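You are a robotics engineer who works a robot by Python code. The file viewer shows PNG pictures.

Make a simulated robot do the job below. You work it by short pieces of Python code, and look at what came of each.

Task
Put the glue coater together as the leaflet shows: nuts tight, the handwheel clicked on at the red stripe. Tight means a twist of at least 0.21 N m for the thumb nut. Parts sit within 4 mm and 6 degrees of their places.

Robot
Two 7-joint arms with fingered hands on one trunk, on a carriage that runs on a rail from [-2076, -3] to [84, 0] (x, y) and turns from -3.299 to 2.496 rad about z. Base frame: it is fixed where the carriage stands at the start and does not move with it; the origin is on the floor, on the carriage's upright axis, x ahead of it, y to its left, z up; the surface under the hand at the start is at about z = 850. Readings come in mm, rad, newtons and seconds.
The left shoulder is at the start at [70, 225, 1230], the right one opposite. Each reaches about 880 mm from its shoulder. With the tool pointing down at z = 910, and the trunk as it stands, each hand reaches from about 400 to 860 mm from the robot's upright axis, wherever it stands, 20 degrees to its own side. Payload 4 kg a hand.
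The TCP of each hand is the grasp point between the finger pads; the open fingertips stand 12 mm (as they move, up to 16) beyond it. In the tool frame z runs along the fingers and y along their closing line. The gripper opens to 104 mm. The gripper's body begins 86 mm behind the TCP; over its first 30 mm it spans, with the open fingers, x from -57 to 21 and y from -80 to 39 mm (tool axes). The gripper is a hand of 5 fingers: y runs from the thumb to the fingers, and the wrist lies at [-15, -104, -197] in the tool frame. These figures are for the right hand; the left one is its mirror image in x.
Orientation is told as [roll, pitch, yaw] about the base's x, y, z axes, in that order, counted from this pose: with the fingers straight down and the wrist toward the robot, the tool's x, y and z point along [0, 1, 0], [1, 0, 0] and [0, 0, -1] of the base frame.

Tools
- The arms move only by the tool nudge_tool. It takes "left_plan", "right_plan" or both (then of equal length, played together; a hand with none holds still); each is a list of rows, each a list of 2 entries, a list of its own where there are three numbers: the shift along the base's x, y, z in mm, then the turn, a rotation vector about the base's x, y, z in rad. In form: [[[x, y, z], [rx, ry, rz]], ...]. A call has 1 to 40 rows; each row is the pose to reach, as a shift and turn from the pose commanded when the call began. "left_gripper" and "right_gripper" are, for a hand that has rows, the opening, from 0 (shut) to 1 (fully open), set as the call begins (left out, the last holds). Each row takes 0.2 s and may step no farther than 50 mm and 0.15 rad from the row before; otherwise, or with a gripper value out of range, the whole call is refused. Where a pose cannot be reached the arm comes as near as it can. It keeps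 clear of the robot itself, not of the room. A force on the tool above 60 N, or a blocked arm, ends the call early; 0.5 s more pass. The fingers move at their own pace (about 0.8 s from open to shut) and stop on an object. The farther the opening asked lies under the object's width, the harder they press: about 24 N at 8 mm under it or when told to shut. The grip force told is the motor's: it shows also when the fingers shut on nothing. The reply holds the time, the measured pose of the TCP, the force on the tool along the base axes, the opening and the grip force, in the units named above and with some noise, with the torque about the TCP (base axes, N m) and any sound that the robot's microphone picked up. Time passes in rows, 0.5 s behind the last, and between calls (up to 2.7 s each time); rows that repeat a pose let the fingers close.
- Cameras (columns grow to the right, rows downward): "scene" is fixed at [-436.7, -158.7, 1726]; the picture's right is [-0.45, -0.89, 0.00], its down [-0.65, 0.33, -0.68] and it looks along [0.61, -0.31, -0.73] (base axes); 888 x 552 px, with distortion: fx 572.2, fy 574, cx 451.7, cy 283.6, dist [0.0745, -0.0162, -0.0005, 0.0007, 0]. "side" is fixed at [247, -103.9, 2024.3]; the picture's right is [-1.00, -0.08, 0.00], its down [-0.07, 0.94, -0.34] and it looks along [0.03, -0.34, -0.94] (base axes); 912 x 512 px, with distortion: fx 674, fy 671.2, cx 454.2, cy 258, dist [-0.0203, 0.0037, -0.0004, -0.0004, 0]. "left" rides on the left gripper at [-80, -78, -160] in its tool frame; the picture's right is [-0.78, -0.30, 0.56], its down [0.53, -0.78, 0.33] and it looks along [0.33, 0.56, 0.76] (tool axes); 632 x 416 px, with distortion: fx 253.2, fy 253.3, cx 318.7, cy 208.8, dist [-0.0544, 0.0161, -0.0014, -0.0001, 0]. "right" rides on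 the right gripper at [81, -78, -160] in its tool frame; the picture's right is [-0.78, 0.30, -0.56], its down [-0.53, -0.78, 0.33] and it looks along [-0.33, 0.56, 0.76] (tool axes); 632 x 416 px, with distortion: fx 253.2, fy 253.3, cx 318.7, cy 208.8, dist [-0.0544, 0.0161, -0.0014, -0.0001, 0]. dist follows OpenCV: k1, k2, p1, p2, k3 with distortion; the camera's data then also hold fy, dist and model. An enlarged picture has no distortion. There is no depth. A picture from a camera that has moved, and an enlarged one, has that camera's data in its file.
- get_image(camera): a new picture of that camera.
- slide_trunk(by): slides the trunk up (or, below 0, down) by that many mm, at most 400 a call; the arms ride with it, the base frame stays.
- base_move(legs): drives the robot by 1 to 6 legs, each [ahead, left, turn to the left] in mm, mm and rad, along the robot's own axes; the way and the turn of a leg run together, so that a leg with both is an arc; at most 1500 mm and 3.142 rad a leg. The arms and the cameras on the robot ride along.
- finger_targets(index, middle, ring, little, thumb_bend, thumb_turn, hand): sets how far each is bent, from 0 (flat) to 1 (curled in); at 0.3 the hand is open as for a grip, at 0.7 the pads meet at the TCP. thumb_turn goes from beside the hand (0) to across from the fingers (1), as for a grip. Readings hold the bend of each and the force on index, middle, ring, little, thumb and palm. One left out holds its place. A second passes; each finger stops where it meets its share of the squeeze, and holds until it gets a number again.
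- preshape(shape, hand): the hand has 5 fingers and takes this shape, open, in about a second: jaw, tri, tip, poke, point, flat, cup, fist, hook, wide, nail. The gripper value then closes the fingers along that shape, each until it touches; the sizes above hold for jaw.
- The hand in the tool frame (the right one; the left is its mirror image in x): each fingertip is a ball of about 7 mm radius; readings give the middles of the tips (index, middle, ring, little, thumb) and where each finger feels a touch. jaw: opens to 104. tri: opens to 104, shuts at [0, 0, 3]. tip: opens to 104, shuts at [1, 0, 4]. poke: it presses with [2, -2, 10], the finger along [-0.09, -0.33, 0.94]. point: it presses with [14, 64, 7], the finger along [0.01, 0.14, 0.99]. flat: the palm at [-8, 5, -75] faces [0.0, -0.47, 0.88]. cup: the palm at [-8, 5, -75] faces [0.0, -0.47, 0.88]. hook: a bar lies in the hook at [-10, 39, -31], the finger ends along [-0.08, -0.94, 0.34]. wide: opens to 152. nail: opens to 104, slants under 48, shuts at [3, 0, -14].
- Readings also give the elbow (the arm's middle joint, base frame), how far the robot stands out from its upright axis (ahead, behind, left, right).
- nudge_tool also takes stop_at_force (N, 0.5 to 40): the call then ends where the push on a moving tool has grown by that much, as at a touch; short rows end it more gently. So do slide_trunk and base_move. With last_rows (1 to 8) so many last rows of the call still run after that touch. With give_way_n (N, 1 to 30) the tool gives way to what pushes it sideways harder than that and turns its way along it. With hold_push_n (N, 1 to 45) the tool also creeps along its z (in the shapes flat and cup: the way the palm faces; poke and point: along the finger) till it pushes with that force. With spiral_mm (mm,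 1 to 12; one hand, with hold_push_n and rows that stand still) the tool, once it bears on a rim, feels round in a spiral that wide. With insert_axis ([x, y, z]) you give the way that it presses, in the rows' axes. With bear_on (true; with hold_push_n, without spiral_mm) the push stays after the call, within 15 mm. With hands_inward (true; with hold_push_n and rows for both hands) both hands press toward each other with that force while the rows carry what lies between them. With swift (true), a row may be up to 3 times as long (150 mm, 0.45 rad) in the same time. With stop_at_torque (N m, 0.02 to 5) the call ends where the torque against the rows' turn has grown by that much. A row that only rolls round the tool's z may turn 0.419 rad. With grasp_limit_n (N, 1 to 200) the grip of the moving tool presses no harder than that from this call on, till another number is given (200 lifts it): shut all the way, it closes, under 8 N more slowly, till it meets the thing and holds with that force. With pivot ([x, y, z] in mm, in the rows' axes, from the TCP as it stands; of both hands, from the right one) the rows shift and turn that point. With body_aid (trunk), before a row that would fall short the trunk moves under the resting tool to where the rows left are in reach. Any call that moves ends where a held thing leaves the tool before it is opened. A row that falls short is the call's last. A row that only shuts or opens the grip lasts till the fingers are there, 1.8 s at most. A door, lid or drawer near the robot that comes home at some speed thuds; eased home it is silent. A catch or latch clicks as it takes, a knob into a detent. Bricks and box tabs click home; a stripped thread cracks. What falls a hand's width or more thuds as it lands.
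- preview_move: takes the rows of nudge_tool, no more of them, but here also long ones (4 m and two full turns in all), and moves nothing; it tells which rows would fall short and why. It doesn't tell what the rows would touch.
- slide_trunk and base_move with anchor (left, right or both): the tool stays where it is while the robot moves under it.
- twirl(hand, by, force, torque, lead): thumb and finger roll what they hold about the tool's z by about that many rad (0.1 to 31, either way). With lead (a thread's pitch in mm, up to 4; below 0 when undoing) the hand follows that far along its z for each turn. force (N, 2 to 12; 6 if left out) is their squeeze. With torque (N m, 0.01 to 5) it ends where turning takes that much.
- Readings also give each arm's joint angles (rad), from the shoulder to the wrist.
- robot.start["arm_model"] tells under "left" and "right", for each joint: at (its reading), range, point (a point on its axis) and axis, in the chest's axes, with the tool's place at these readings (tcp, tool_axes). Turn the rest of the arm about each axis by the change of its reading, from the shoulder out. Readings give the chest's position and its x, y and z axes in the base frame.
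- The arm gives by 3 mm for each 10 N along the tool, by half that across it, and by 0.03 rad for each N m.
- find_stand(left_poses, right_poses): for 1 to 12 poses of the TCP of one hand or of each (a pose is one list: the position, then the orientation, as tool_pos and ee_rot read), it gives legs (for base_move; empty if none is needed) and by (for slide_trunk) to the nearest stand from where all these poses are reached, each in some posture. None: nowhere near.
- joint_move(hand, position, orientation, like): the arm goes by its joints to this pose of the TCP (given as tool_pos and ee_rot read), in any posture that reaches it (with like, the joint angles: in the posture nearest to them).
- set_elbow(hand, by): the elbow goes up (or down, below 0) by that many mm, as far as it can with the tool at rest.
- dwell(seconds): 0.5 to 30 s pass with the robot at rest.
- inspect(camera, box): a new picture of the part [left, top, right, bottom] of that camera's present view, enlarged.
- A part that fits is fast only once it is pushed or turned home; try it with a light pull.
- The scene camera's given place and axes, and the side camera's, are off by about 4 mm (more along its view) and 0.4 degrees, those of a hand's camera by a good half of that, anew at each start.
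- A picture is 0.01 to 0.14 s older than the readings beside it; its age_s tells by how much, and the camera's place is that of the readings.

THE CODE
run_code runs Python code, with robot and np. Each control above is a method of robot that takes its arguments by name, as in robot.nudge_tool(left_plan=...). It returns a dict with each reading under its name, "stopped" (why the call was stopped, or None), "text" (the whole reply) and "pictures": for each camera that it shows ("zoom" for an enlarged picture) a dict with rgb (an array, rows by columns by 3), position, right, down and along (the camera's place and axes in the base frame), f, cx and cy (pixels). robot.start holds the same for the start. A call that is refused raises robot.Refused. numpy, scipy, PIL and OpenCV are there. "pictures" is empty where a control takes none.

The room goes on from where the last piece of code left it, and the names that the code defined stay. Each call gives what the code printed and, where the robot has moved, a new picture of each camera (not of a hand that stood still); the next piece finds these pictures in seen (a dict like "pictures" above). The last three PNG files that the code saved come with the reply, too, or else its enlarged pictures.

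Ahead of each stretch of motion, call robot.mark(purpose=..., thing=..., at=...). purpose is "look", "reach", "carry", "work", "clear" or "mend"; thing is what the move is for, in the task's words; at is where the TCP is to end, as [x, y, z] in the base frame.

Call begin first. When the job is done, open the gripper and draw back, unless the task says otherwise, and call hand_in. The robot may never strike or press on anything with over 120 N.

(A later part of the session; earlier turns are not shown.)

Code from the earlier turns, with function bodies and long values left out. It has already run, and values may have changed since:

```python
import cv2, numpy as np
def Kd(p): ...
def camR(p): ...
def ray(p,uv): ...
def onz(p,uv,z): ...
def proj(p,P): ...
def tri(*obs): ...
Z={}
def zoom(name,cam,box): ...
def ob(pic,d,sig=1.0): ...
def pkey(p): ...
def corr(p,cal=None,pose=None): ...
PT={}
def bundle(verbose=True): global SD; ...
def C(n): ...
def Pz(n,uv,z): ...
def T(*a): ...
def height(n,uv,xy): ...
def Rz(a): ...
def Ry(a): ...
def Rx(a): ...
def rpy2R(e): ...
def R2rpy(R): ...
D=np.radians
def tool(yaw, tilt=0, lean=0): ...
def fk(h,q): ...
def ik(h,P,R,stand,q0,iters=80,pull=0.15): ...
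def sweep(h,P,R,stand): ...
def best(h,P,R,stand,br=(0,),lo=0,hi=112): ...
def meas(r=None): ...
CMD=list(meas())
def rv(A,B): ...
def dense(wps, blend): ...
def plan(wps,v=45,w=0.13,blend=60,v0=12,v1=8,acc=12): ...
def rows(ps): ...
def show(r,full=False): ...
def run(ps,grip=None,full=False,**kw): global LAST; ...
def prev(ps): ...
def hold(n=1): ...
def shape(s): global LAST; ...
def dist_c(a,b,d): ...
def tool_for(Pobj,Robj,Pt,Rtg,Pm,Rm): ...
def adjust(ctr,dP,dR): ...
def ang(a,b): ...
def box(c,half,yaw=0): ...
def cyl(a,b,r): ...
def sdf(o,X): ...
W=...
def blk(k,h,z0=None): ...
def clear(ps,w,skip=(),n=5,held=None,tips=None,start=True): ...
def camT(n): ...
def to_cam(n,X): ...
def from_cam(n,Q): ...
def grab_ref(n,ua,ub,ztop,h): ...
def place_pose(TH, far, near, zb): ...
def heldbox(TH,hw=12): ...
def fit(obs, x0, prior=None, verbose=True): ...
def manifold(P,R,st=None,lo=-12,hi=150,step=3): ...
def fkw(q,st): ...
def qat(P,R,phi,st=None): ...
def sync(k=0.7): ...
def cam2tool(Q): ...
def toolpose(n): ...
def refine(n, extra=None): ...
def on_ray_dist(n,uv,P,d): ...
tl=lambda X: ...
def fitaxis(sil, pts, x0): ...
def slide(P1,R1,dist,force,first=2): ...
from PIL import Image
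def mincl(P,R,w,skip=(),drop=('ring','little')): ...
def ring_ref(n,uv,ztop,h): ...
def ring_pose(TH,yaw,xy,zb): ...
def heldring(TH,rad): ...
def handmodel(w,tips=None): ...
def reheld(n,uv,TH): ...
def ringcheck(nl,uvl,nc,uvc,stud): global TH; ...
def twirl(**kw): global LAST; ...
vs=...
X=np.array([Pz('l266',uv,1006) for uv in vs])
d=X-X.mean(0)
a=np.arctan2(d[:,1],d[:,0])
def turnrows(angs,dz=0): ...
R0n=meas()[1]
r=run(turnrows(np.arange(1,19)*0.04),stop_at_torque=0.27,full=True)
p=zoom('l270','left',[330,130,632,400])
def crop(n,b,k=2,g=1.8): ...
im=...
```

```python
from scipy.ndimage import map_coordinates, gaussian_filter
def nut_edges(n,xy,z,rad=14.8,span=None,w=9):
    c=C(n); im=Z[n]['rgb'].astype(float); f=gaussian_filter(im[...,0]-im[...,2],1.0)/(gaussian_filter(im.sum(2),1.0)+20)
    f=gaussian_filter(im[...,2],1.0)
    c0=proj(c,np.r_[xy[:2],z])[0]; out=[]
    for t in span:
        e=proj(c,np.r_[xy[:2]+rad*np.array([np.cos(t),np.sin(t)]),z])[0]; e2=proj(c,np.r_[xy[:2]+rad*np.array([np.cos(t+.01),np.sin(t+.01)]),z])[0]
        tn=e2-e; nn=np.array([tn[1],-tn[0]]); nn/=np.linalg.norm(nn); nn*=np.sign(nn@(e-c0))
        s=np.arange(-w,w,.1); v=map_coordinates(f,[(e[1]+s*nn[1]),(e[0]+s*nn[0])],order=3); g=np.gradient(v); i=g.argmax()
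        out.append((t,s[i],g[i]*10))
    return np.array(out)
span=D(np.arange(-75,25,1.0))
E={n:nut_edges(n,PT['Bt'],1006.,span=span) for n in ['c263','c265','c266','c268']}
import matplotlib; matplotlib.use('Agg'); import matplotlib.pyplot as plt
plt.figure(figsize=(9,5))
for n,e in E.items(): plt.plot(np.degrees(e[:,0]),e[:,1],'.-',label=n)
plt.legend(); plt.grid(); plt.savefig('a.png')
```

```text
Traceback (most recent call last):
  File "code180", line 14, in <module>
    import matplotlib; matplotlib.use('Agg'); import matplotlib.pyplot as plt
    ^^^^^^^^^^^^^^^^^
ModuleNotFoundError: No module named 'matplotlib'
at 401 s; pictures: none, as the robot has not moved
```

```python
for i in range(0,100,3): print(int(round(np.degrees(span[i]))),[ (round(E[n][i,1],1),round(E[n][i,2])) for n in E])
```

```text
-75 [(np.float64(-0.3), 41), (np.float64(-2.5), 6), (np.float64(-2.7), 5), (np.float64(-1.0), 43)]
-72 [(np.float64(-0.1), 42), (np.float64(-2.4), 6), (np.float64(-2.4), 5), (np.float64(-0.8), 40)]
-69 [(np.float64(0.1), 43), (np.float64(-2.2), 5), (np.float64(-1.9), 6), (np.float64(-0.2), 42)]
-66 [(np.float64(0.7), 43), (np.float64(-1.8), 5), (np.float64(-1.4), 6), (np.float64(0.4), 41)]
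-63 [(np.float64(1.4), 42), (np.float64(-0.9), 5), (np.float64(-0.4), 6), (np.float64(1.3), 40)]
-60 [(np.float64(2.5), 41), (np.float64(0.1), 6), (np.float64(0.5), 6), (np.float64(1.9), 37)]
-57 [(np.float64(2.8), 38), (np.float64(0.6), 6), (np.float64(-0.3), 7), (np.float64(1.4), 41)]
-54 [(np.float64(2.0), 37), (np.float64(-0.3), 8), (np.float64(-0.4), 9), (np.float64(0.7), 34)]
-51 [(np.float64(-0.2), 5), (np.float64(-1.1), 6), (np.float64(-1.2), 7), (np.float64(0.6), 42)]
-48 [(np.float64(-0.7), 7), (np.float64(-0.9), 9), (np.float64(-1.0), 8), (np.float64(0.2), 35)]
-45 [(np.float64(-1.1), 5), (np.float64(-1.3), 7), (np.float64(-1.5), 7), (np.float64(0.4), 48)]
-42 [(np.float64(-0.7), 6), (np.float64(-0.8), 8), (np.float64(-0.7), 8), (np.float64(0.4), 35)]
-39 [(np.float64(-1.2), 5), (np.float64(-1.0), 7), (np.float64(-0.6), 7), (np.float64(0.9), 43)]
-36 [(np.float64(0.1), 6), (np.float64(-0.0), 9), (np.float64(0.1), 9), (np.float64(1.4), 34)]
-33 [(np.float64(0.1), 5), (np.float64(2.1), 39), (np.float64(0.9), 7), (np.float64(2.1), 40)]
-30 [(np.float64(1.6), 5), (np.float64(3.5), 37), (np.float64(3.7), 40), (np.float64(2.2), 35)]
-27 [(np.float64(1.6), 5), (np.float64(3.4), 36), (np.float64(2.7), 33), (np.float64(1.7), 39)]
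-24 [(np.float64(0.5), 5), (np.float64(2.2), 36), (np.float64(2.0), 39), (np.float64(1.6), 40)]
-21 [(np.float64(-0.1), 6), (np.float64(2.0), 42), (np.float64(1.9), 43), (np.float64(1.1), 33)]
-18 [(np.float64(-0.0), 7), (np.float64(2.1), 39), (np.float64(2.0), 37), (np.float64(0.6), 36)]
-15 [(np.float64(-0.3), 6), (np.float64(1.4), 34), (np.float64(1.5), 33), (np.float64(0.8), 41)]
-12 [(np.float64(1.5), 42), (np.float64(1.6), 42), (np.float64(1.7), 42), (np.float64(1.3), 36)]
-9 [(np.float64(2.2), 38), (np.float64(2.2), 37), (np.float64(2.3), 38), (np.float64(1.3), 31)]
-6 [(np.float64(2.2), 34), (np.float64(2.1), 32), (np.float64(2.9), 33), (np.float64(1.7), 34)]
-3 [(np.float64(2.8), 43), (np.float64(2.8), 42), (np.float64(3.1), 34), (np.float64(2.7), 44)]
0 [(np.float64(3.9), 43), (np.float64(3.9), 42), (np.float64(3.8), 41), (np.float64(2.8), 34)]
3 [(np.float64(3.5), 41), (np.float64(3.5), 42), (np.float64(3.1), 38), (np.float64(2.0), 36)]
6 [(np.float64(2.9), 40), (np.float64(2.9), 39), (np.float64(2.4), 38), (np.float64(1.5), 36)]
9 [(np.float64(2.3), 41), (np.float64(2.2), 40), (np.float64(2.0), 8), (np.float64(1.1), 37)]
12 [(np.float64(1.9), 39), (np.float64(-4.7), 4), (np.float64(2.3), 1), (np.float64(1.0), 37)]
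15 [(np.float64(1.8), 38), (np.float64(3.4), 1), (np.float64(-8.0), 1), (np.float64(1.0), 36)]
18 [(np.float64(1.9), 38), (np.float64(1.5), 1), (np.float64(-7.9), 1), (np.float64(1.3), 36)]
21 [(np.float64(2.3), 38), (np.float64(-7.8), 1), (np.float64(-5.9), 1), (np.float64(1.6), 35)]
24 [(np.float64(2.7), 37), (np.float64(6.1), 1), (np.float64(-7.9), 0), (np.float64(2.3), 36)]
at 401 s; pictures: none, as the robot has not moved
```

```python
robot.mark(purpose='work',thing='brass thumb nut',at=[573.5,-514,1005])
Rn=tool(-20); P1=CMD[0]-Rn@np.array([0,1.0,0])+[0.5,0,0.3]
SHAPE='tri'; clear([(P1,Rn)],104,start=False); SHAPE='tip'
ps=hold(1)+plan([(P1,Rn)],v=45,v0=30,v1=20,acc=20); prev(ps)
r=run(ps,grip=0.42,full=True)
shape('tri'); SHAPE='tri'
p=zoom('l271','left',[290,232,350,292]); Image.fromarray(p['rgb']).save('a.png')
p=zoom('c271','scene',[383,143,407,165]); Image.fromarray(p['rgb']).save('c.png')
```

```text
clearance: orange 9.7 thumb3 r1 | orangeS 28.7 thumb3 r1 | studB 35.2 curled r1 | sp1 39.3 index2 r1 | p1 39.6 index2 r1
11 rows: every row is in reach
t 405.1 stop: None | P [ 573.4 -514.2 1004.7] dP [ 0.64 -0.34 -0.3 ] dR(mrad) [5.46 3.34 4.06] | F [-1.0, -0.4, -0.4] T [0.02, 0.0, -0.01] | w 44.8 gf 0.1 [0.0, 0.0, 0.0, 0.0, 0.1, 0.0]
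   > left joints allow a turn about the tool's z of: [0.873, -1.745]
   tips [[-1.3, 29.7, 3.1], [8.9, -3.1, -47.3], [24.6, -6.7, -55.3], [36.5, -8.5, -61.6], [-0.7, -30.2, 2.5]] bend [0.53, 0.93, 0.95, 0.96, 0.54, 1.0] 
   q [0.332, 1.316, -0.675, 1.517, 0.654, -1.222, 1.667] elbow [524.8, -167.0, 1311.6] chest [-15.4, -0.5, 1400.4]
t 406.0 stop: None | P [ 572.9 -513.9 1004.8] dP [ 0.14 -0.04 -0.2 ] dR(mrad) [5.47 3.33 0.06] | F [0.0, -1.6, -0.7] T [0.0, 0.02, 0.02] | w 95.4 gf 0.1 [0.0, 0.1, 0.1, 0.0, 0.0, 0.0]
   tips [[-7.2, 55.7, 3.9], [8.7, 53.5, 3.9], [24.5, -7.2, -54.8], [36.5, -8.5, -61.6], [0.3, -57.8, 2.0]] bend [0.32, 0.34, 0.95, 0.96, 0.33, 0.98] 
   q [0.332, 1.316, -0.675, 1.517, 0.653, -1.222, 1.663] elbow [520.0, -164.4, 1313.5] chest [-15.8, 0.0, 1400.3]
at 407 s; pictures: scene, left, side, a.png, c.png
```

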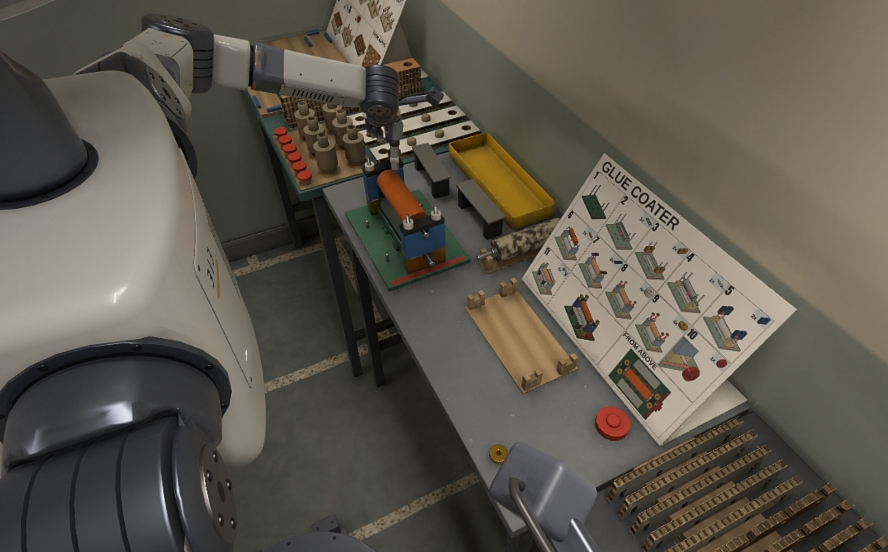

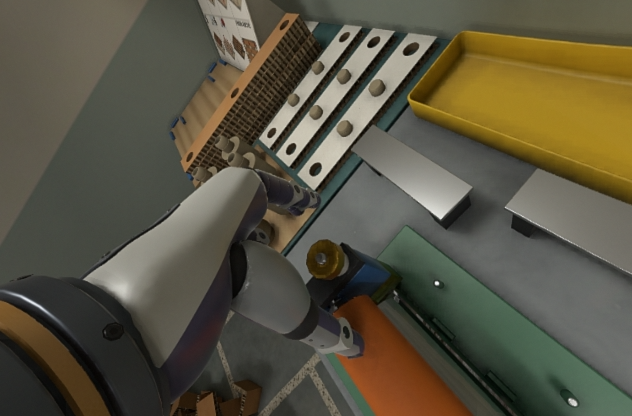

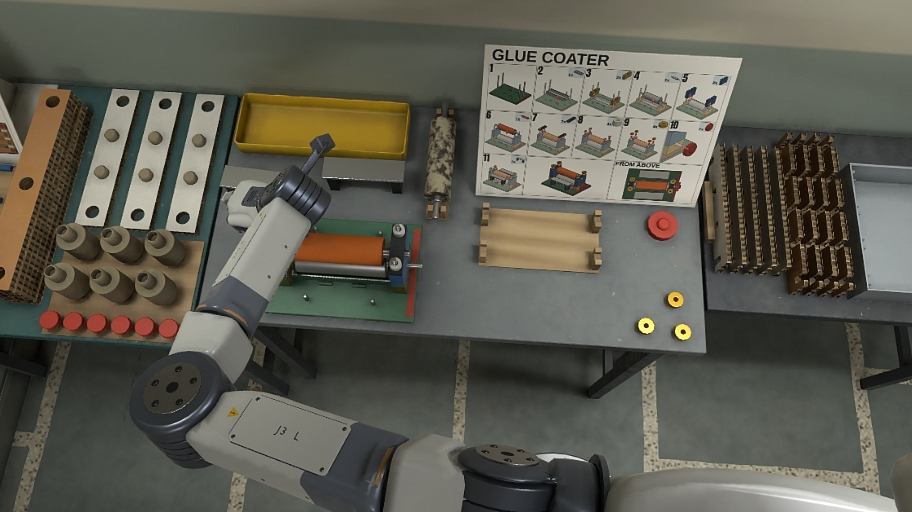

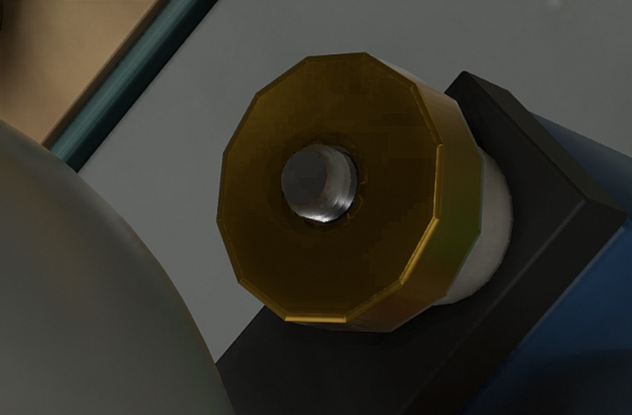

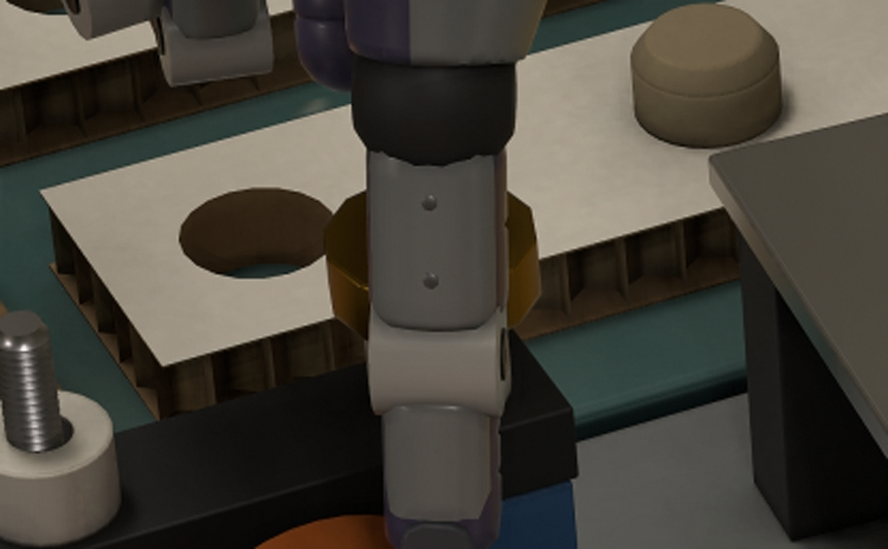

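```python
def nutpose(n,vs,ztool=None,stud='Bt'):
    # nut's top-face vertices -> centre in the tool frame (from its known size) and vertex phase
    Pa,Ra=toolpose(n); best_=None
    for z in np.arange(1000,1016,.1):
        X=np.array([Pz(n,uv,z) for uv in vs]); e=abs(np.linalg.norm(X-X.mean(0),axis=1).mean()-14.85)
        if best_ is None or e<best_[0]: best_=(e,X)
    X=best_[1]; d=X-X.mean(0); a=np.arctan2(d[:,1],d[:,0])
    X6=np.array([Pz(n,uv,1006) for uv in vs])
    print('by size: centre',X.mean(0),'in tool',Ra.T@(X.mean(0)-Pa),'| on z=1006: in tool',Ra.T@(X6.mean(0)-Pa),'| phase',round(np.degrees(np.angle(np.exp(12j*a).sum())/12),1))
vs=[(308,56),(366,53),(416,84),(442,146),(437,220),(402,284),(346,321),(286,320),(239,282),(217,221),(224,153),(256,93)]
nutpose('l271',vs)
r=run(hold(4),grip=0.1,grasp_limit_n=24,full=True)
R0n=meas()[1]
def turnrows(angs,piv=(0,0.7,0)):
    piv=np.array(piv,float); c=CMD[0]+CMD[1]@piv
    return [(c-CMD[1]@Rz(a)@piv,CMD[1]@Rz(a)) for a in angs]
r=run(turnrows(np.arange(1,7)*0.05),stop_at_torque=0.27,full=True)
print('turned',rv(meas()[1],R0n)); print([l for l in r['text'].split('\n') if l.startswith(('left_torque','left_touch'))])
p=zoom('l272','left',[290,232,350,292]); Image.fromarray(p['rgb']).save('a.png')
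p=zoom('c272','scene',[383,143,407,165]); Image.fromarray(p['rgb']).save('c.png')
```

```text
by size: centre [ 573.3  -513.73 1007.5 ] in tool [-0.82  0.05 -2.37] | on z=1006: in tool [-0.05  0.77 -0.87] | phase -1.9
t 412.3 stop: None | P [ 576.  -514.9 1003.9] dP [ 3.24 -1.04 -1.1 ] dR(mrad) [5.38 0.18 4.06] | F [2.8, -1.0, 0.2] T [-0.07, -0.08, 0.01] | w 17.4 gf 21.1 [11.0, 9.6, 0.1, 0.0, 18.4, 0.0]
   > left_mean force: [2.14, -0.32, 0.05]
   > right_mean force: [0.04, 0.14, 0.15]
   > left joints allow a turn about the tool's z of: [0.873, -1.745]
   tips [[-11.7, 16.6, 3.8], [10.2, 13.4, 4.8], [24.8, -6.5, -65.1], [37.1, -5.9, -69.4], [0.0, -19.8, 2.4]] bend [0.62, 0.65, 1.0, 1.0, 0.6, 1.0] 
   q [0.332, 1.316, -0.675, 1.515, 0.646, -1.223, 1.667] elbow [520.0, -164.4, 1313.5] chest [-13.6, 0.7, 1399.3]
t 414.2 stop: None | P [ 577.5 -514.  1003.8] dP [ 4.64 -0.33 -1.2 ] dR(mrad) [ 6.2  -8.4  11.08] | F [4.7, 0.8, 0.0] T [-0.03, -0.03, 0.2] | w 18.1 gf 22.3 [12.2, 15.0, 0.0, 0.1, 19.2, 0.0]
   > left joints allow a turn about the tool's z of: [0.524, -2.094]
   tips [[-9.6, 15.8, 4.8], [10.2, 13.3, 3.8], [25.5, -5.9, -65.5], [36.8, -5.0, -71.1], [-3.8, -19.3, 2.2]] bend [0.62, 0.66, 1.0, 1.0, 0.59, 0.99] 
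   q [0.257, 1.412, -0.698, 1.552, 0.682, -0.963, 1.491] elbow [534.8, -153.7, 1338.9] chest [-13.5, 1.2, 1399.3]
turned [ 0.   -0.01 -0.29]
['left_torque: [-0.03, -0.03, 0.2]', 'left_touch: [[-7.8, 13.3, 3.7], [6.9, 11.7, 4.1], -, -, [-3.0, -13.6, 2.4]]']
at 414 s; pictures: scene, left, side, a.png, c.png
```

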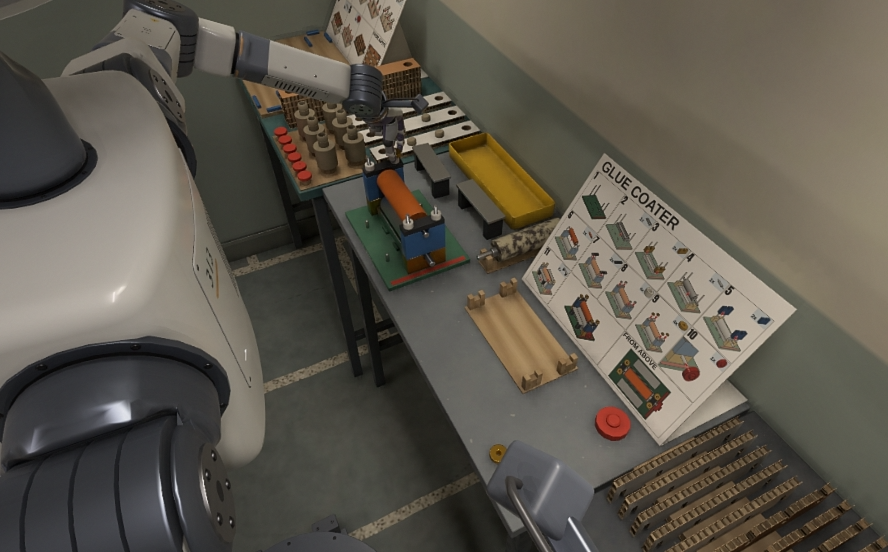

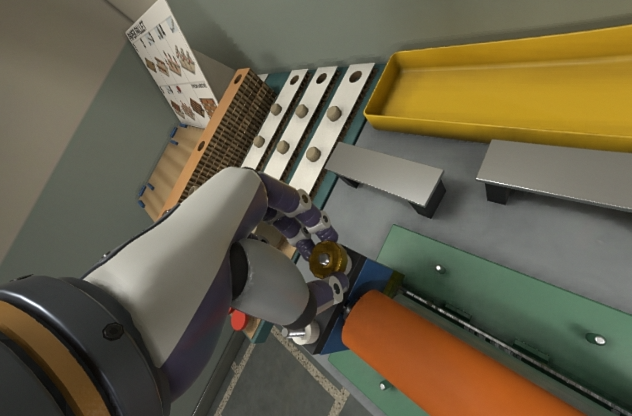

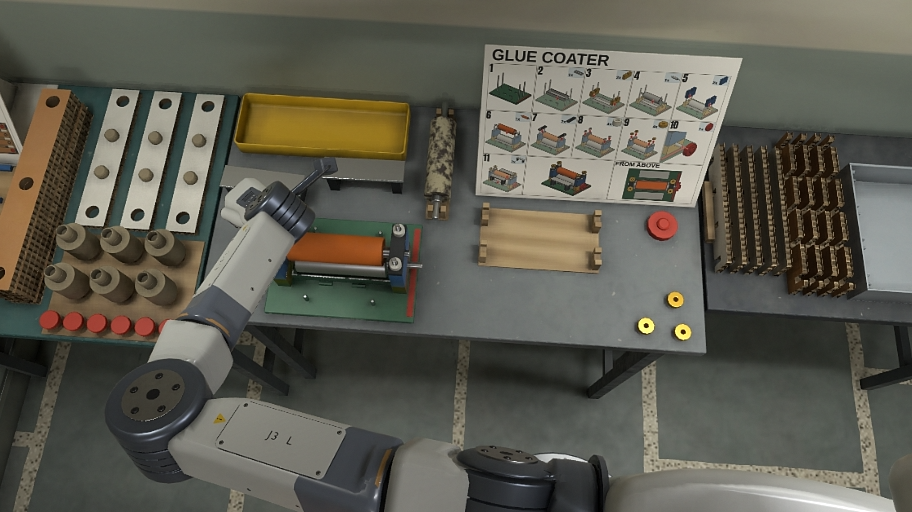

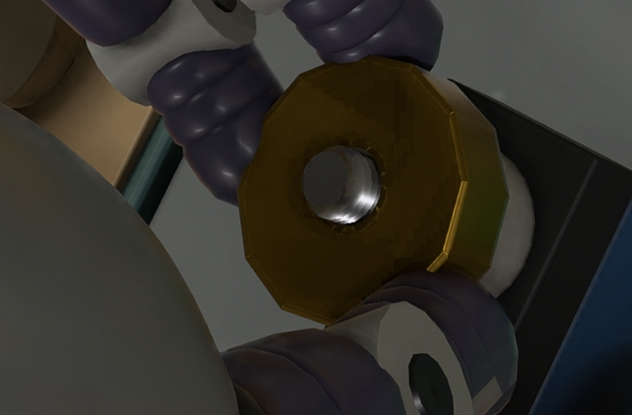

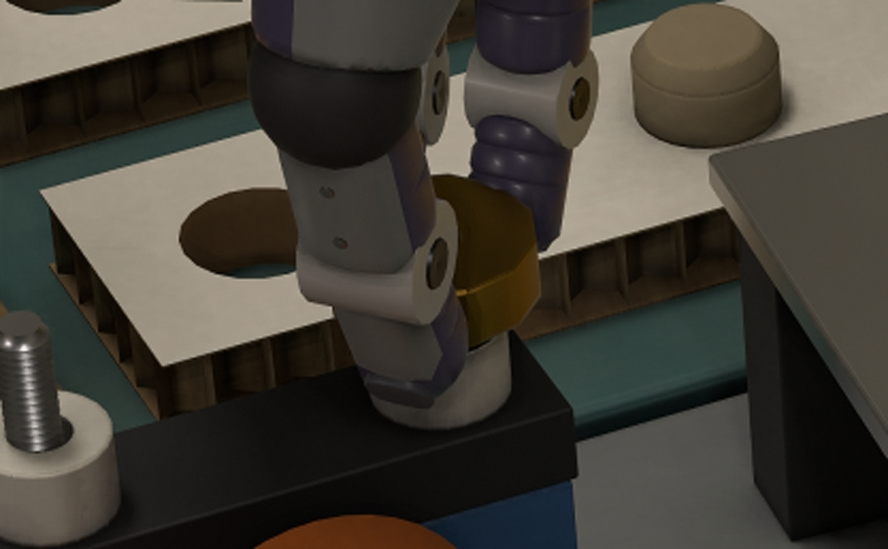

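```python
r=run(turnrows(np.arange(1,10)*0.04),stop_at_torque=0.11,full=True)
print('turned',rv(meas()[1],R0n)); print([l for l in r['text'].split('\n') if l.startswith(('left_torque','left_touch'))])
p=zoom('l273','left',[290,232,350,292]); Image.fromarray(p['rgb']).save('a.png')
p=zoom('c273','scene',[383,143,407,165]); Image.fromarray(p['rgb']).save('c.png')
```

```text
(resync; short of aim by [-4.75  0.7   1.1 ] )
t 415.5 stop: stopped in row 4 (left hand): the torque grew by the amount asked; the commanded pose is now the measured one | P [ 577.8 -514.2 1003.9] dP [0. 0. 0.] dR(mrad) [0. 0. 0.] | F [2.9, -1.6, 0.7] T [-0.03, -0.07, 0.25] | w 17.0 gf 22.7 [13.5, 18.4, 0.1, 0.0, 21.2, 0.1]
   > left joints allow a turn about the tool's z of: [0.524, -2.094]
   > stopped in row 4 (left hand): the torque grew by the amount asked; the commanded pose is now the measured one
   tips [[-8.9, 17.3, 3.8], [10.2, 13.3, 3.8], [25.5, -5.9, -65.5], [36.8, -5.0, -71.1], [-3.8, -19.3, 2.2]] bend [0.62, 0.66, 1.0, 1.0, 0.59, 0.99] 
   q [0.236, 1.442, -0.705, 1.552, 0.705, -0.878, 1.429] elbow [535.6, -148.4, 1346.9] chest [-13.6, 0.1, 1400.7]
turned [ 0.   -0.   -0.38]
['left_torque: [-0.03, -0.07, 0.25]', 'left_touch: [[-7.7, 12.8, 4.6], [7.0, 10.4, 4.0], -, -, [-3.1, -14.7, 2.5]]']
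at 415 s; pictures: scene, left, side, a.png, c.png
```

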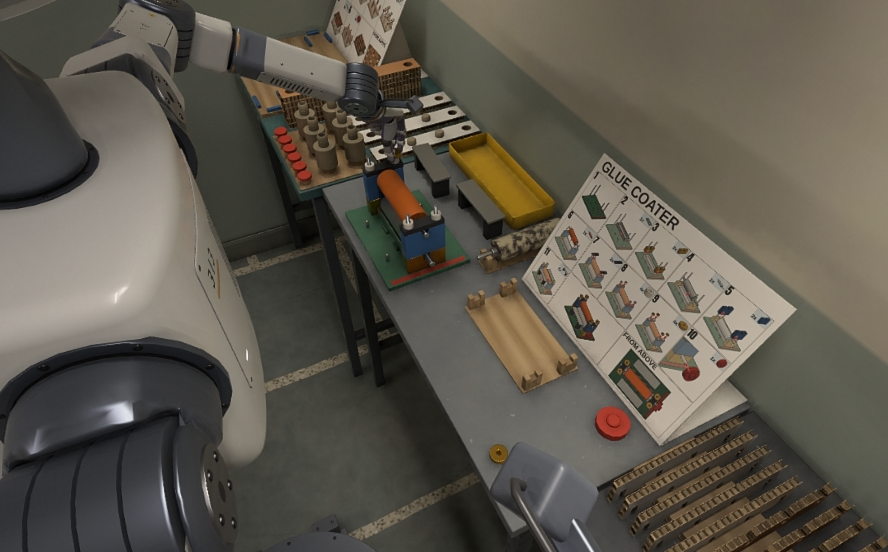

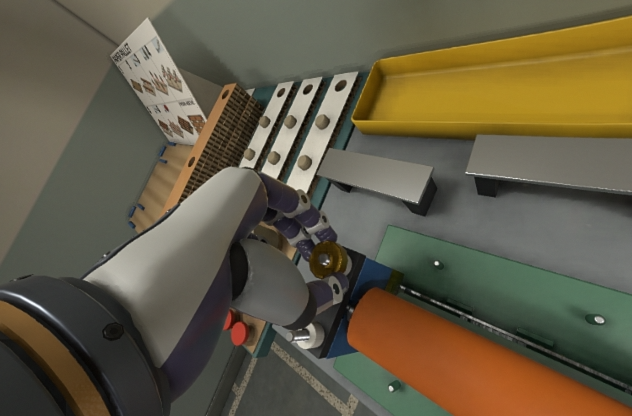

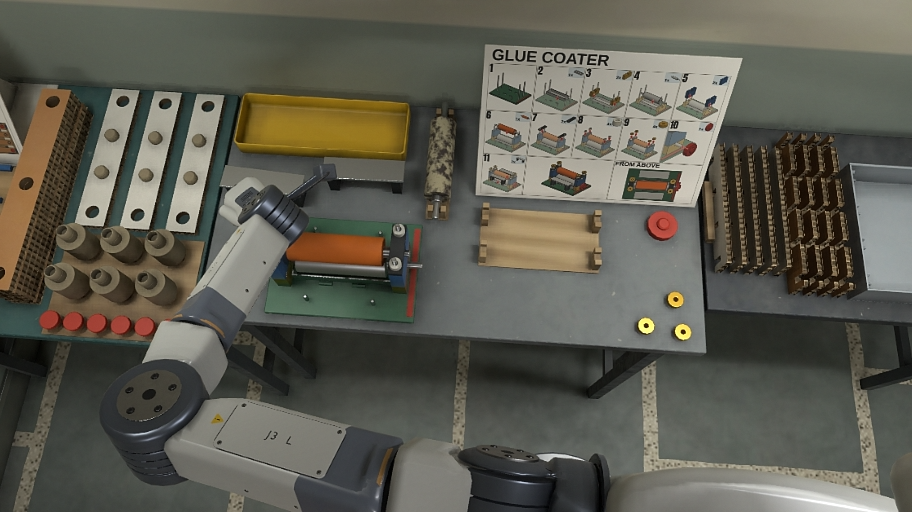

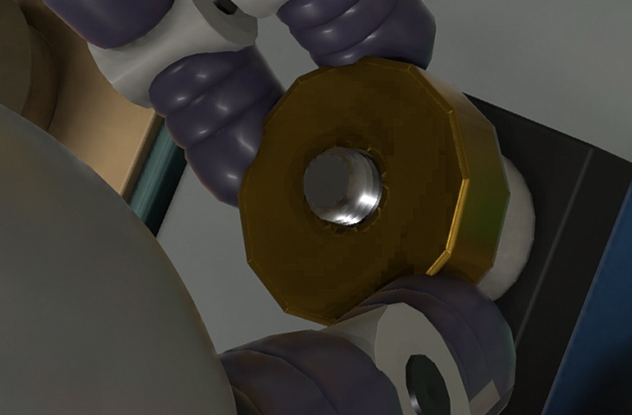

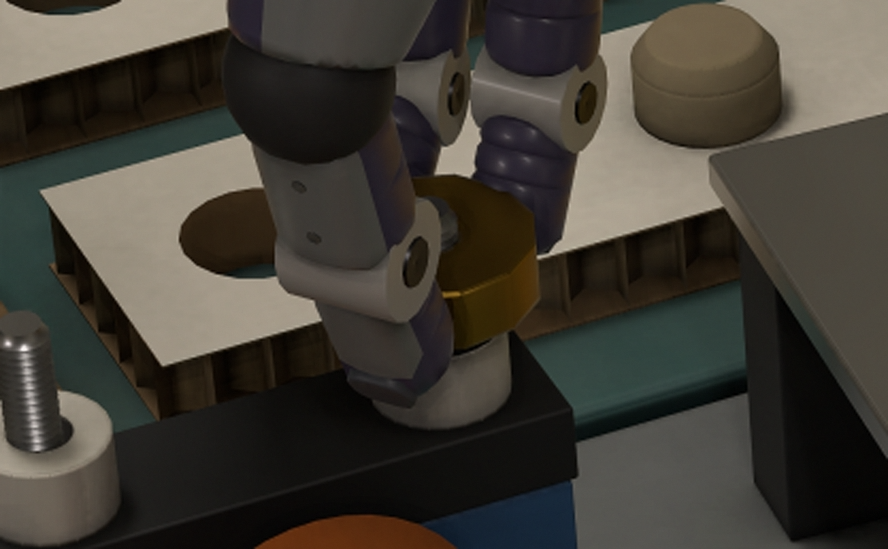

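```python
r=run(turnrows(np.arange(1,6)*0.035),stop_at_torque=0.09,full=True)
print('turned',rv(meas()[1],R0n)); print([l for l in r['text'].split('\n') if l.startswith(('left_torque','left_touch'))])
p=zoom('l274','left',[290,232,350,292]); Image.fromarray(p['rgb']).save('a.png')
p=zoom('c274','scene',[383,143,407,165]); Image.fromarray(p['rgb']).save('c.png')
```

```text
t 417.4 stop: None | P [ 579.9 -511.7 1007.8] dP [2.01 2.42 3.9 ] dR(mrad) [-2.09 -2.85 -9.  ] | F [8.2, -0.5, 1.9] T [-0.05, -0.04, 0.07] | w 12.2 gf 3.3 [6.3, 6.0, 0.0, 0.0, 2.5, 0.0]
   > left joints allow a turn about the tool's z of: [0.349, -2.269]
   tips [[-9.3, 17.5, 6.2], [9.6, 9.1, 4.4], [25.3, -5.8, -61.0], [36.5, -7.3, -67.0], [3.0, -19.3, 3.2]] bend [0.6, 0.69, 0.99, 1.0, 0.62, 1.0] 
   q [0.204, 1.494, -0.726, 1.539, 0.768, -0.698, 1.267] elbow [539.7, -142.9, 1365.3] chest [-12.7, -0.1, 1399.7]
turned [ 0.   -0.01 -0.56]
['left_torque: [-0.05, -0.04, 0.07]', 'left_touch: [[-8.3, 12.9, 5.9], [5.1, 6.5, 4.2], -, -, [0.3, -12.6, 2.7]]']
at 417 s; pictures: scene, left, side, a.png, c.png
```

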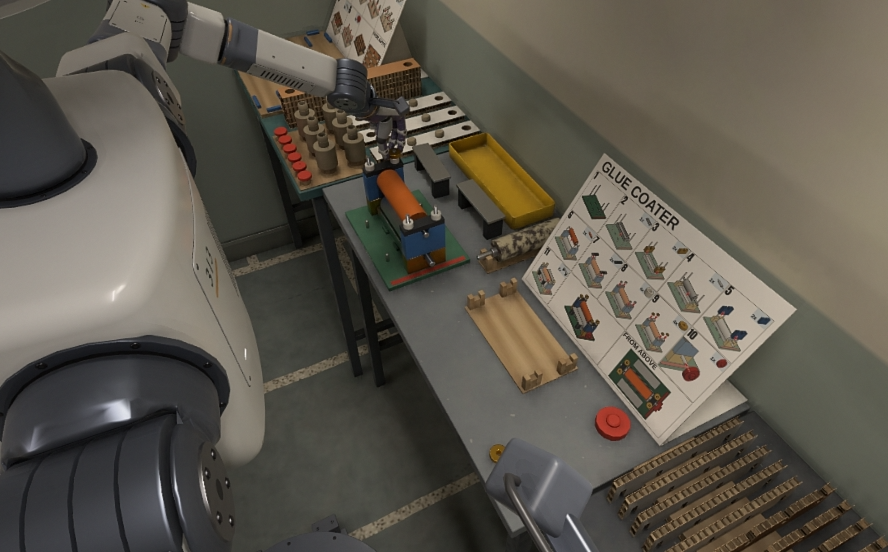

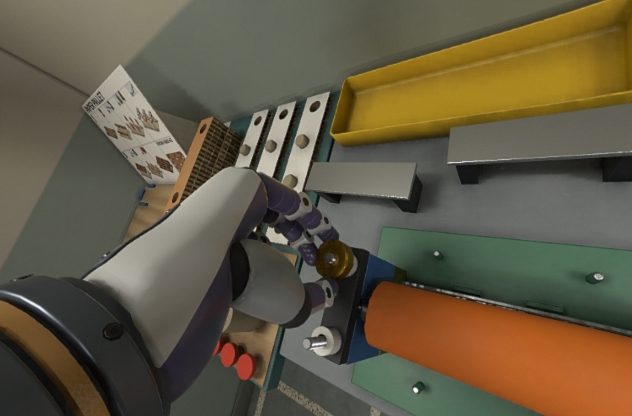

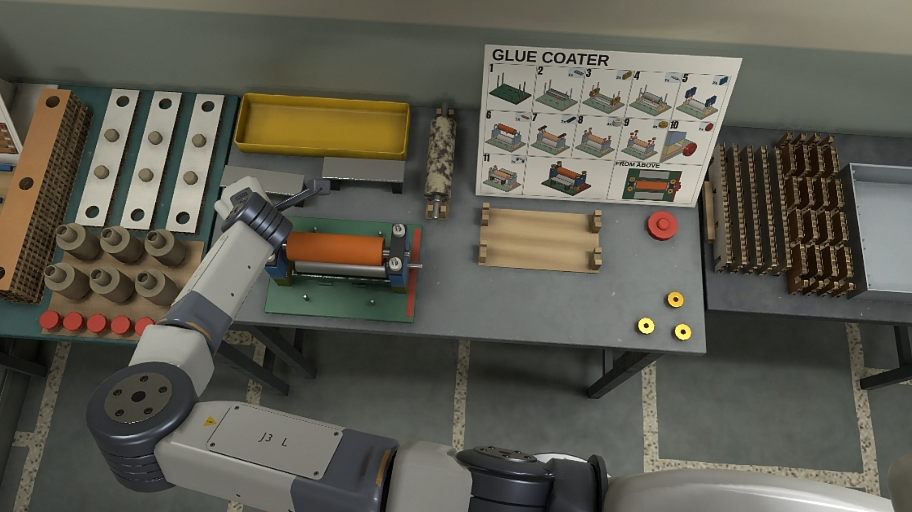

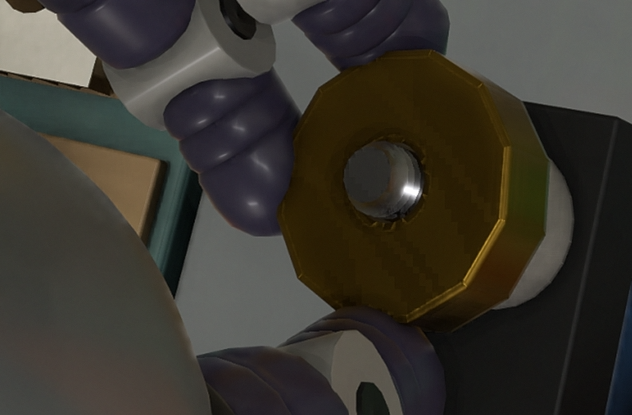

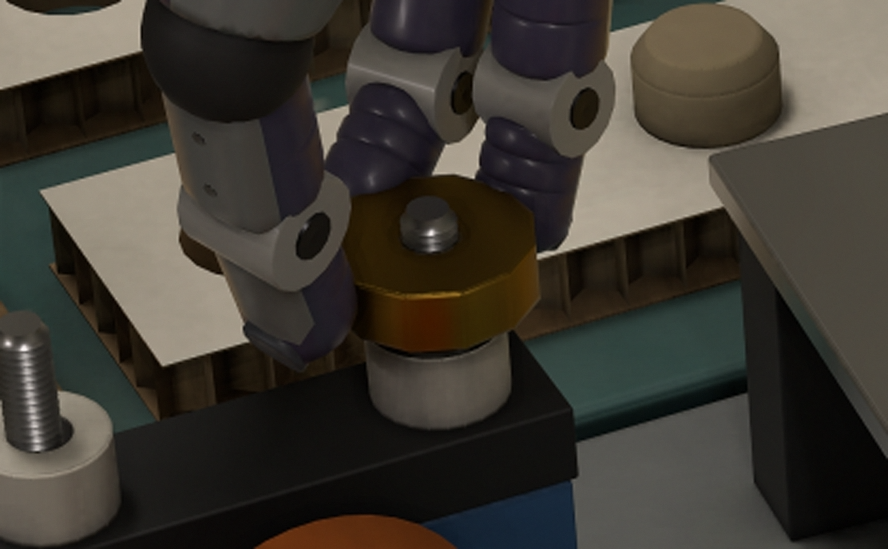

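```python
def vphase(n,vs,z):
    X=np.array([Pz(n,uv,z) for uv in vs]); d=X-X.mean(0); a=np.arctan2(d[:,1],d[:,0]); return round(np.degrees(np.angle(np.exp(12j*a).sum())/12),1),X.mean(0)
print('n3',vphase('s251',[(291,286),(327,294),(356,317),(368,352),(362,385),(340,410),(308,419),(273,411),(246,387),(234,354),(240,321),(262,296)],864.3))
print('n2',vphase('s251',[(535,70),(570,78),(597,100),(611,135),(605,167),(583,192),(551,199),(517,192),(490,168),(478,135),(483,101),(505,78)],864.3))
print('n4',vphase('s251',[(604,337),(639,346),(665,372),(675,407),(667,441),(642,464),(608,472),(574,463),(548,437),(538,402),(546,368),(570,345)],864.3))
W['n1']=cyl(np.r_[PT['Bt'][:2],993],np.r_[PT['Bt'][:2],1006.3],15.3)
Rg=tool(-67,-0.2,-0.2); Pg=np.r_[PT['n3'][:2],863.2]-Rg@np.array([-0.3,-0.3,0])
ps1=hold(1)+plan([(CMD[0]+[0,0,38],None,20),([280,-470,1042],None,80),(Pg+[10,0,105],Rg,55),(Pg+[0,0,36],Rg)],v=45,v0=10,v1=8)
prev(ps1+[(Pg,Rg)]); clear(ps1,44,n=8,start=False)
robot.mark(purpose='reach',thing='brass thumb nut',at=[float(v) for v in Pg])
r=run(ps1,grip=0.45,full=True)
shape('tip'); SHAPE='tip'
p=zoom('l275','left',[250,130,500,380]); Image.fromarray(p['rgb']).save('a.png')
p=zoom('c275','scene',[383,143,407,165]); Image.fromarray(p['rgb']).save('c.png')
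print({k:np.round(proj(C('l275'),PT[k])[0],1).tolist() for k in ['n2','n3','n4','hw']})
```

```text
n3 (np.float64(5.0), array([ -79.38, -412.74,  864.3 ]))
n2 (np.float64(4.2), array([-133.79, -465.77,  864.3 ]))
n4 (np.float64(0.7), array([-144.87, -406.02,  864.3 ]))
22 rows: every row is in reach
clearance: n1 5.3 thumb3 r1 | orange 11.3 thumb3 r1 | sp1 11.4 thumb3 r1 | p1 12.9 thumb3 r1 | studB 16.5 thumb3 r1 | studD 20.0 index2 r8 | studC 21.5 thumb3 r7 | sp2 21.8 thumb3 r1
t 424.1 stop: None | P [ -79.4 -412.7  901.9] dP [-0.51  0.5   2.7 ] dR(mrad) [ -2.26  -3.64 -10.62] | F [-0.5, -0.4, -0.2] T [-0.01, -0.03, 0.02] | w 47.7 gf 0.1 [0.1, 0.1, 0.0, 0.1, 0.1, 0.1]
   > left joints allow a turn about the tool's z of: [1.92, -0.524]
   tips [[-8.0, 31.5, 3.1], [8.3, 30.8, 3.8], [25.5, -7.2, -55.0], [36.7, -9.5, -61.3], [0.2, -32.3, 2.9]] bend [0.52, 0.52, 0.95, 0.96, 0.51, 1.0] 
   q [0.45, 0.117, -1.299, 1.62, -0.176, -1.744, 1.705] elbow [211.5, -246.6, 1097.9] chest [-14.7, 0.9, 1399.5]
t 425.0 stop: None | P [ -79.5 -412.7  901.7] dP [-0.61  0.5   2.5 ] dR(mrad) [ -0.41  -2.87 -10.62] | F [-0.3, -0.1, 0.2] T [-0.01, -0.01, -0.02] | w 97.7 gf 0.0 [0.0, 0.0, 0.0, 0.0, 0.1, 0.0]
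   tips [[-0.3, 57.9, 1.6], [8.6, -3.6, -41.2], [25.5, -7.2, -55.0], [36.7, -9.5, -61.3], [-0.4, -59.3, 1.9]] bend [0.3, 0.9, 0.95, 0.96, 0.35, 0.98] 
   q [0.449, 0.115, -1.299, 1.618, -0.176, -1.744, 1.707] elbow [211.5, -246.6, 1097.9] chest [-14.5, 0.9, 1399.5]
{'n2': [354.4, 112.4], 'n3': [263.4, 222.8], 'n4': [391.9, 227.4], 'hw': [301.1, -80.1]}
at 425 s; pictures: scene, left, side, a.png, c.png
```

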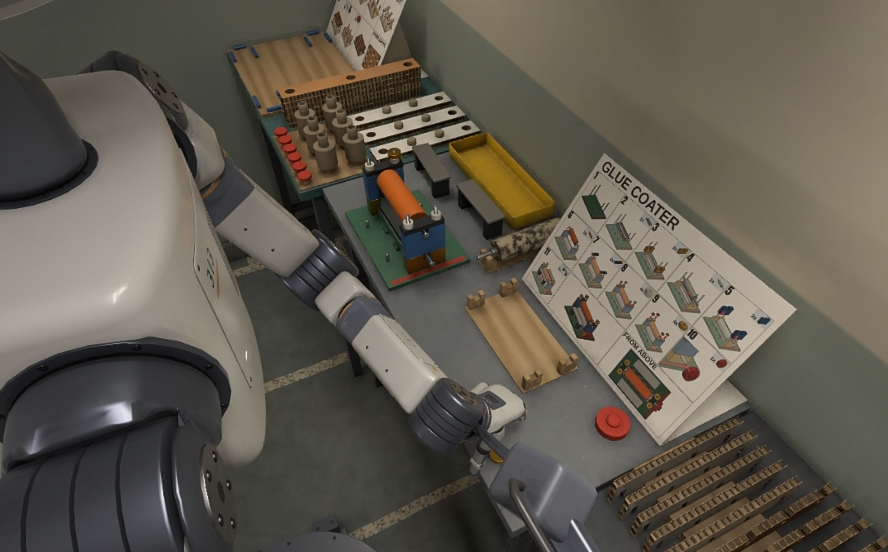

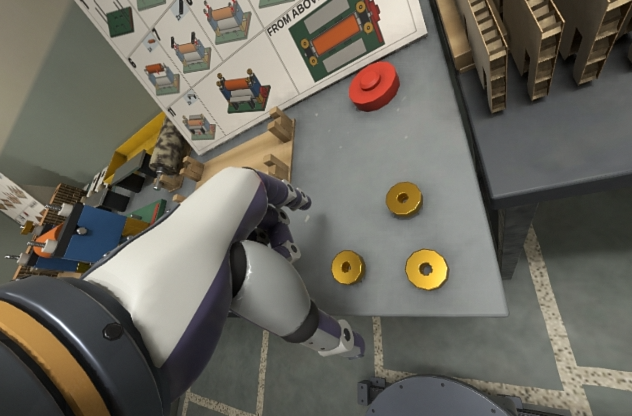

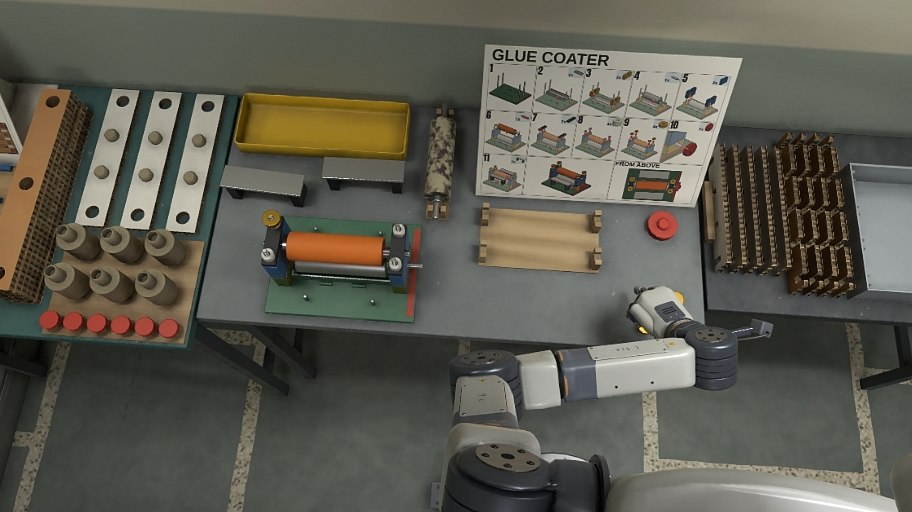

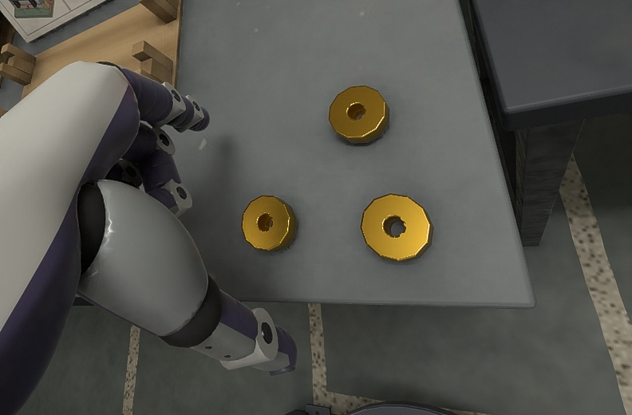

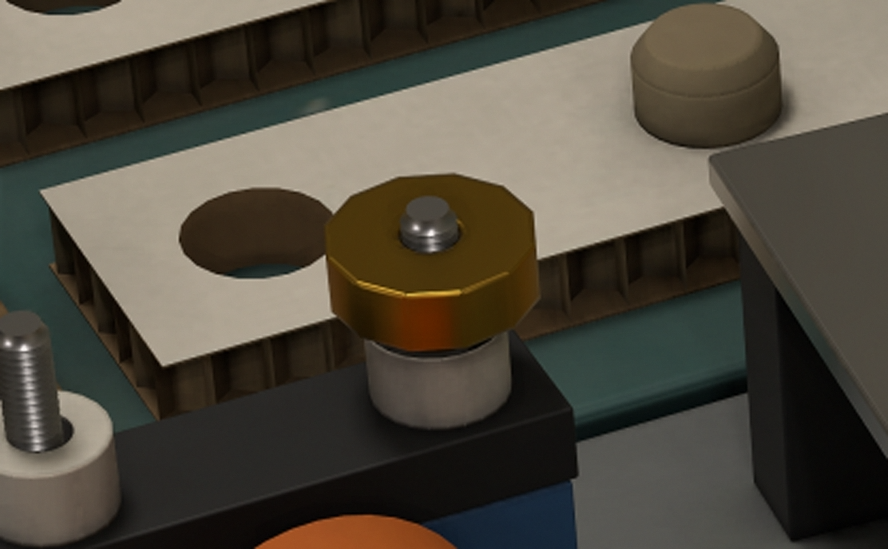

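```python
ob('l275',{'n3':(265.5,222.5),'n2':(356.5,112),'n4':(394.5,227)},1.3); refine('l275'); Pa,Ra=toolpose('l275'); off=Pa-CMD[0]; print(off,rv(Ra,CMD[1])*1e3)
CMD[0]=CMD[0]+0.7*off
Pg=np.r_[PT['n3'][:2],863.0]-Rg@np.array([-0.3,-0.3,0])
r=run([(np.r_[Pg[:2],z],Rg) for z in (896,890,883,876,870,866,863.8,863.0)],grip=0.41)
p=zoom('l276','left',[270,200,400,320]); Image.fromarray(p['rgb']).save('a.png')
p=zoom('l277','left',[250,130,500,380]); Image.fromarray(p['rgb']).save('b.png')
print({k:np.round(proj(C('l277'),PT[k])[0],1).tolist() for k in ['n2','n3','n4']})
```

```text
pose corr [-0.74  0.14  0.19 -0.08 -0.56  0.11] res [0.4 0.3 0.4]
[0.15 0.5  2.34] [ -2.14  -1.28 -10.25]
t 427.1 stop: None | P [ -80.4 -412.5  864.1] dP [-1.51  0.7   1.1 ] dR(mrad) [ -2.26  -3.64 -10.62] | F [-0.3, -0.3, 0.6] T [-0.02, -0.03, -0.02] | w 42.8 gf 0.1 [0.0, 0.1, 0.0, 0.1, 0.0, 0.1]
   > left joints allow a turn about the tool's z of: [1.92, -0.524]
{'n2': [326.7, 81.4], 'n3': [224.0, 208.9], 'n4': [365.9, 210.9]}
at 427 s; pictures: scene, left, side, a.png, b.png
```

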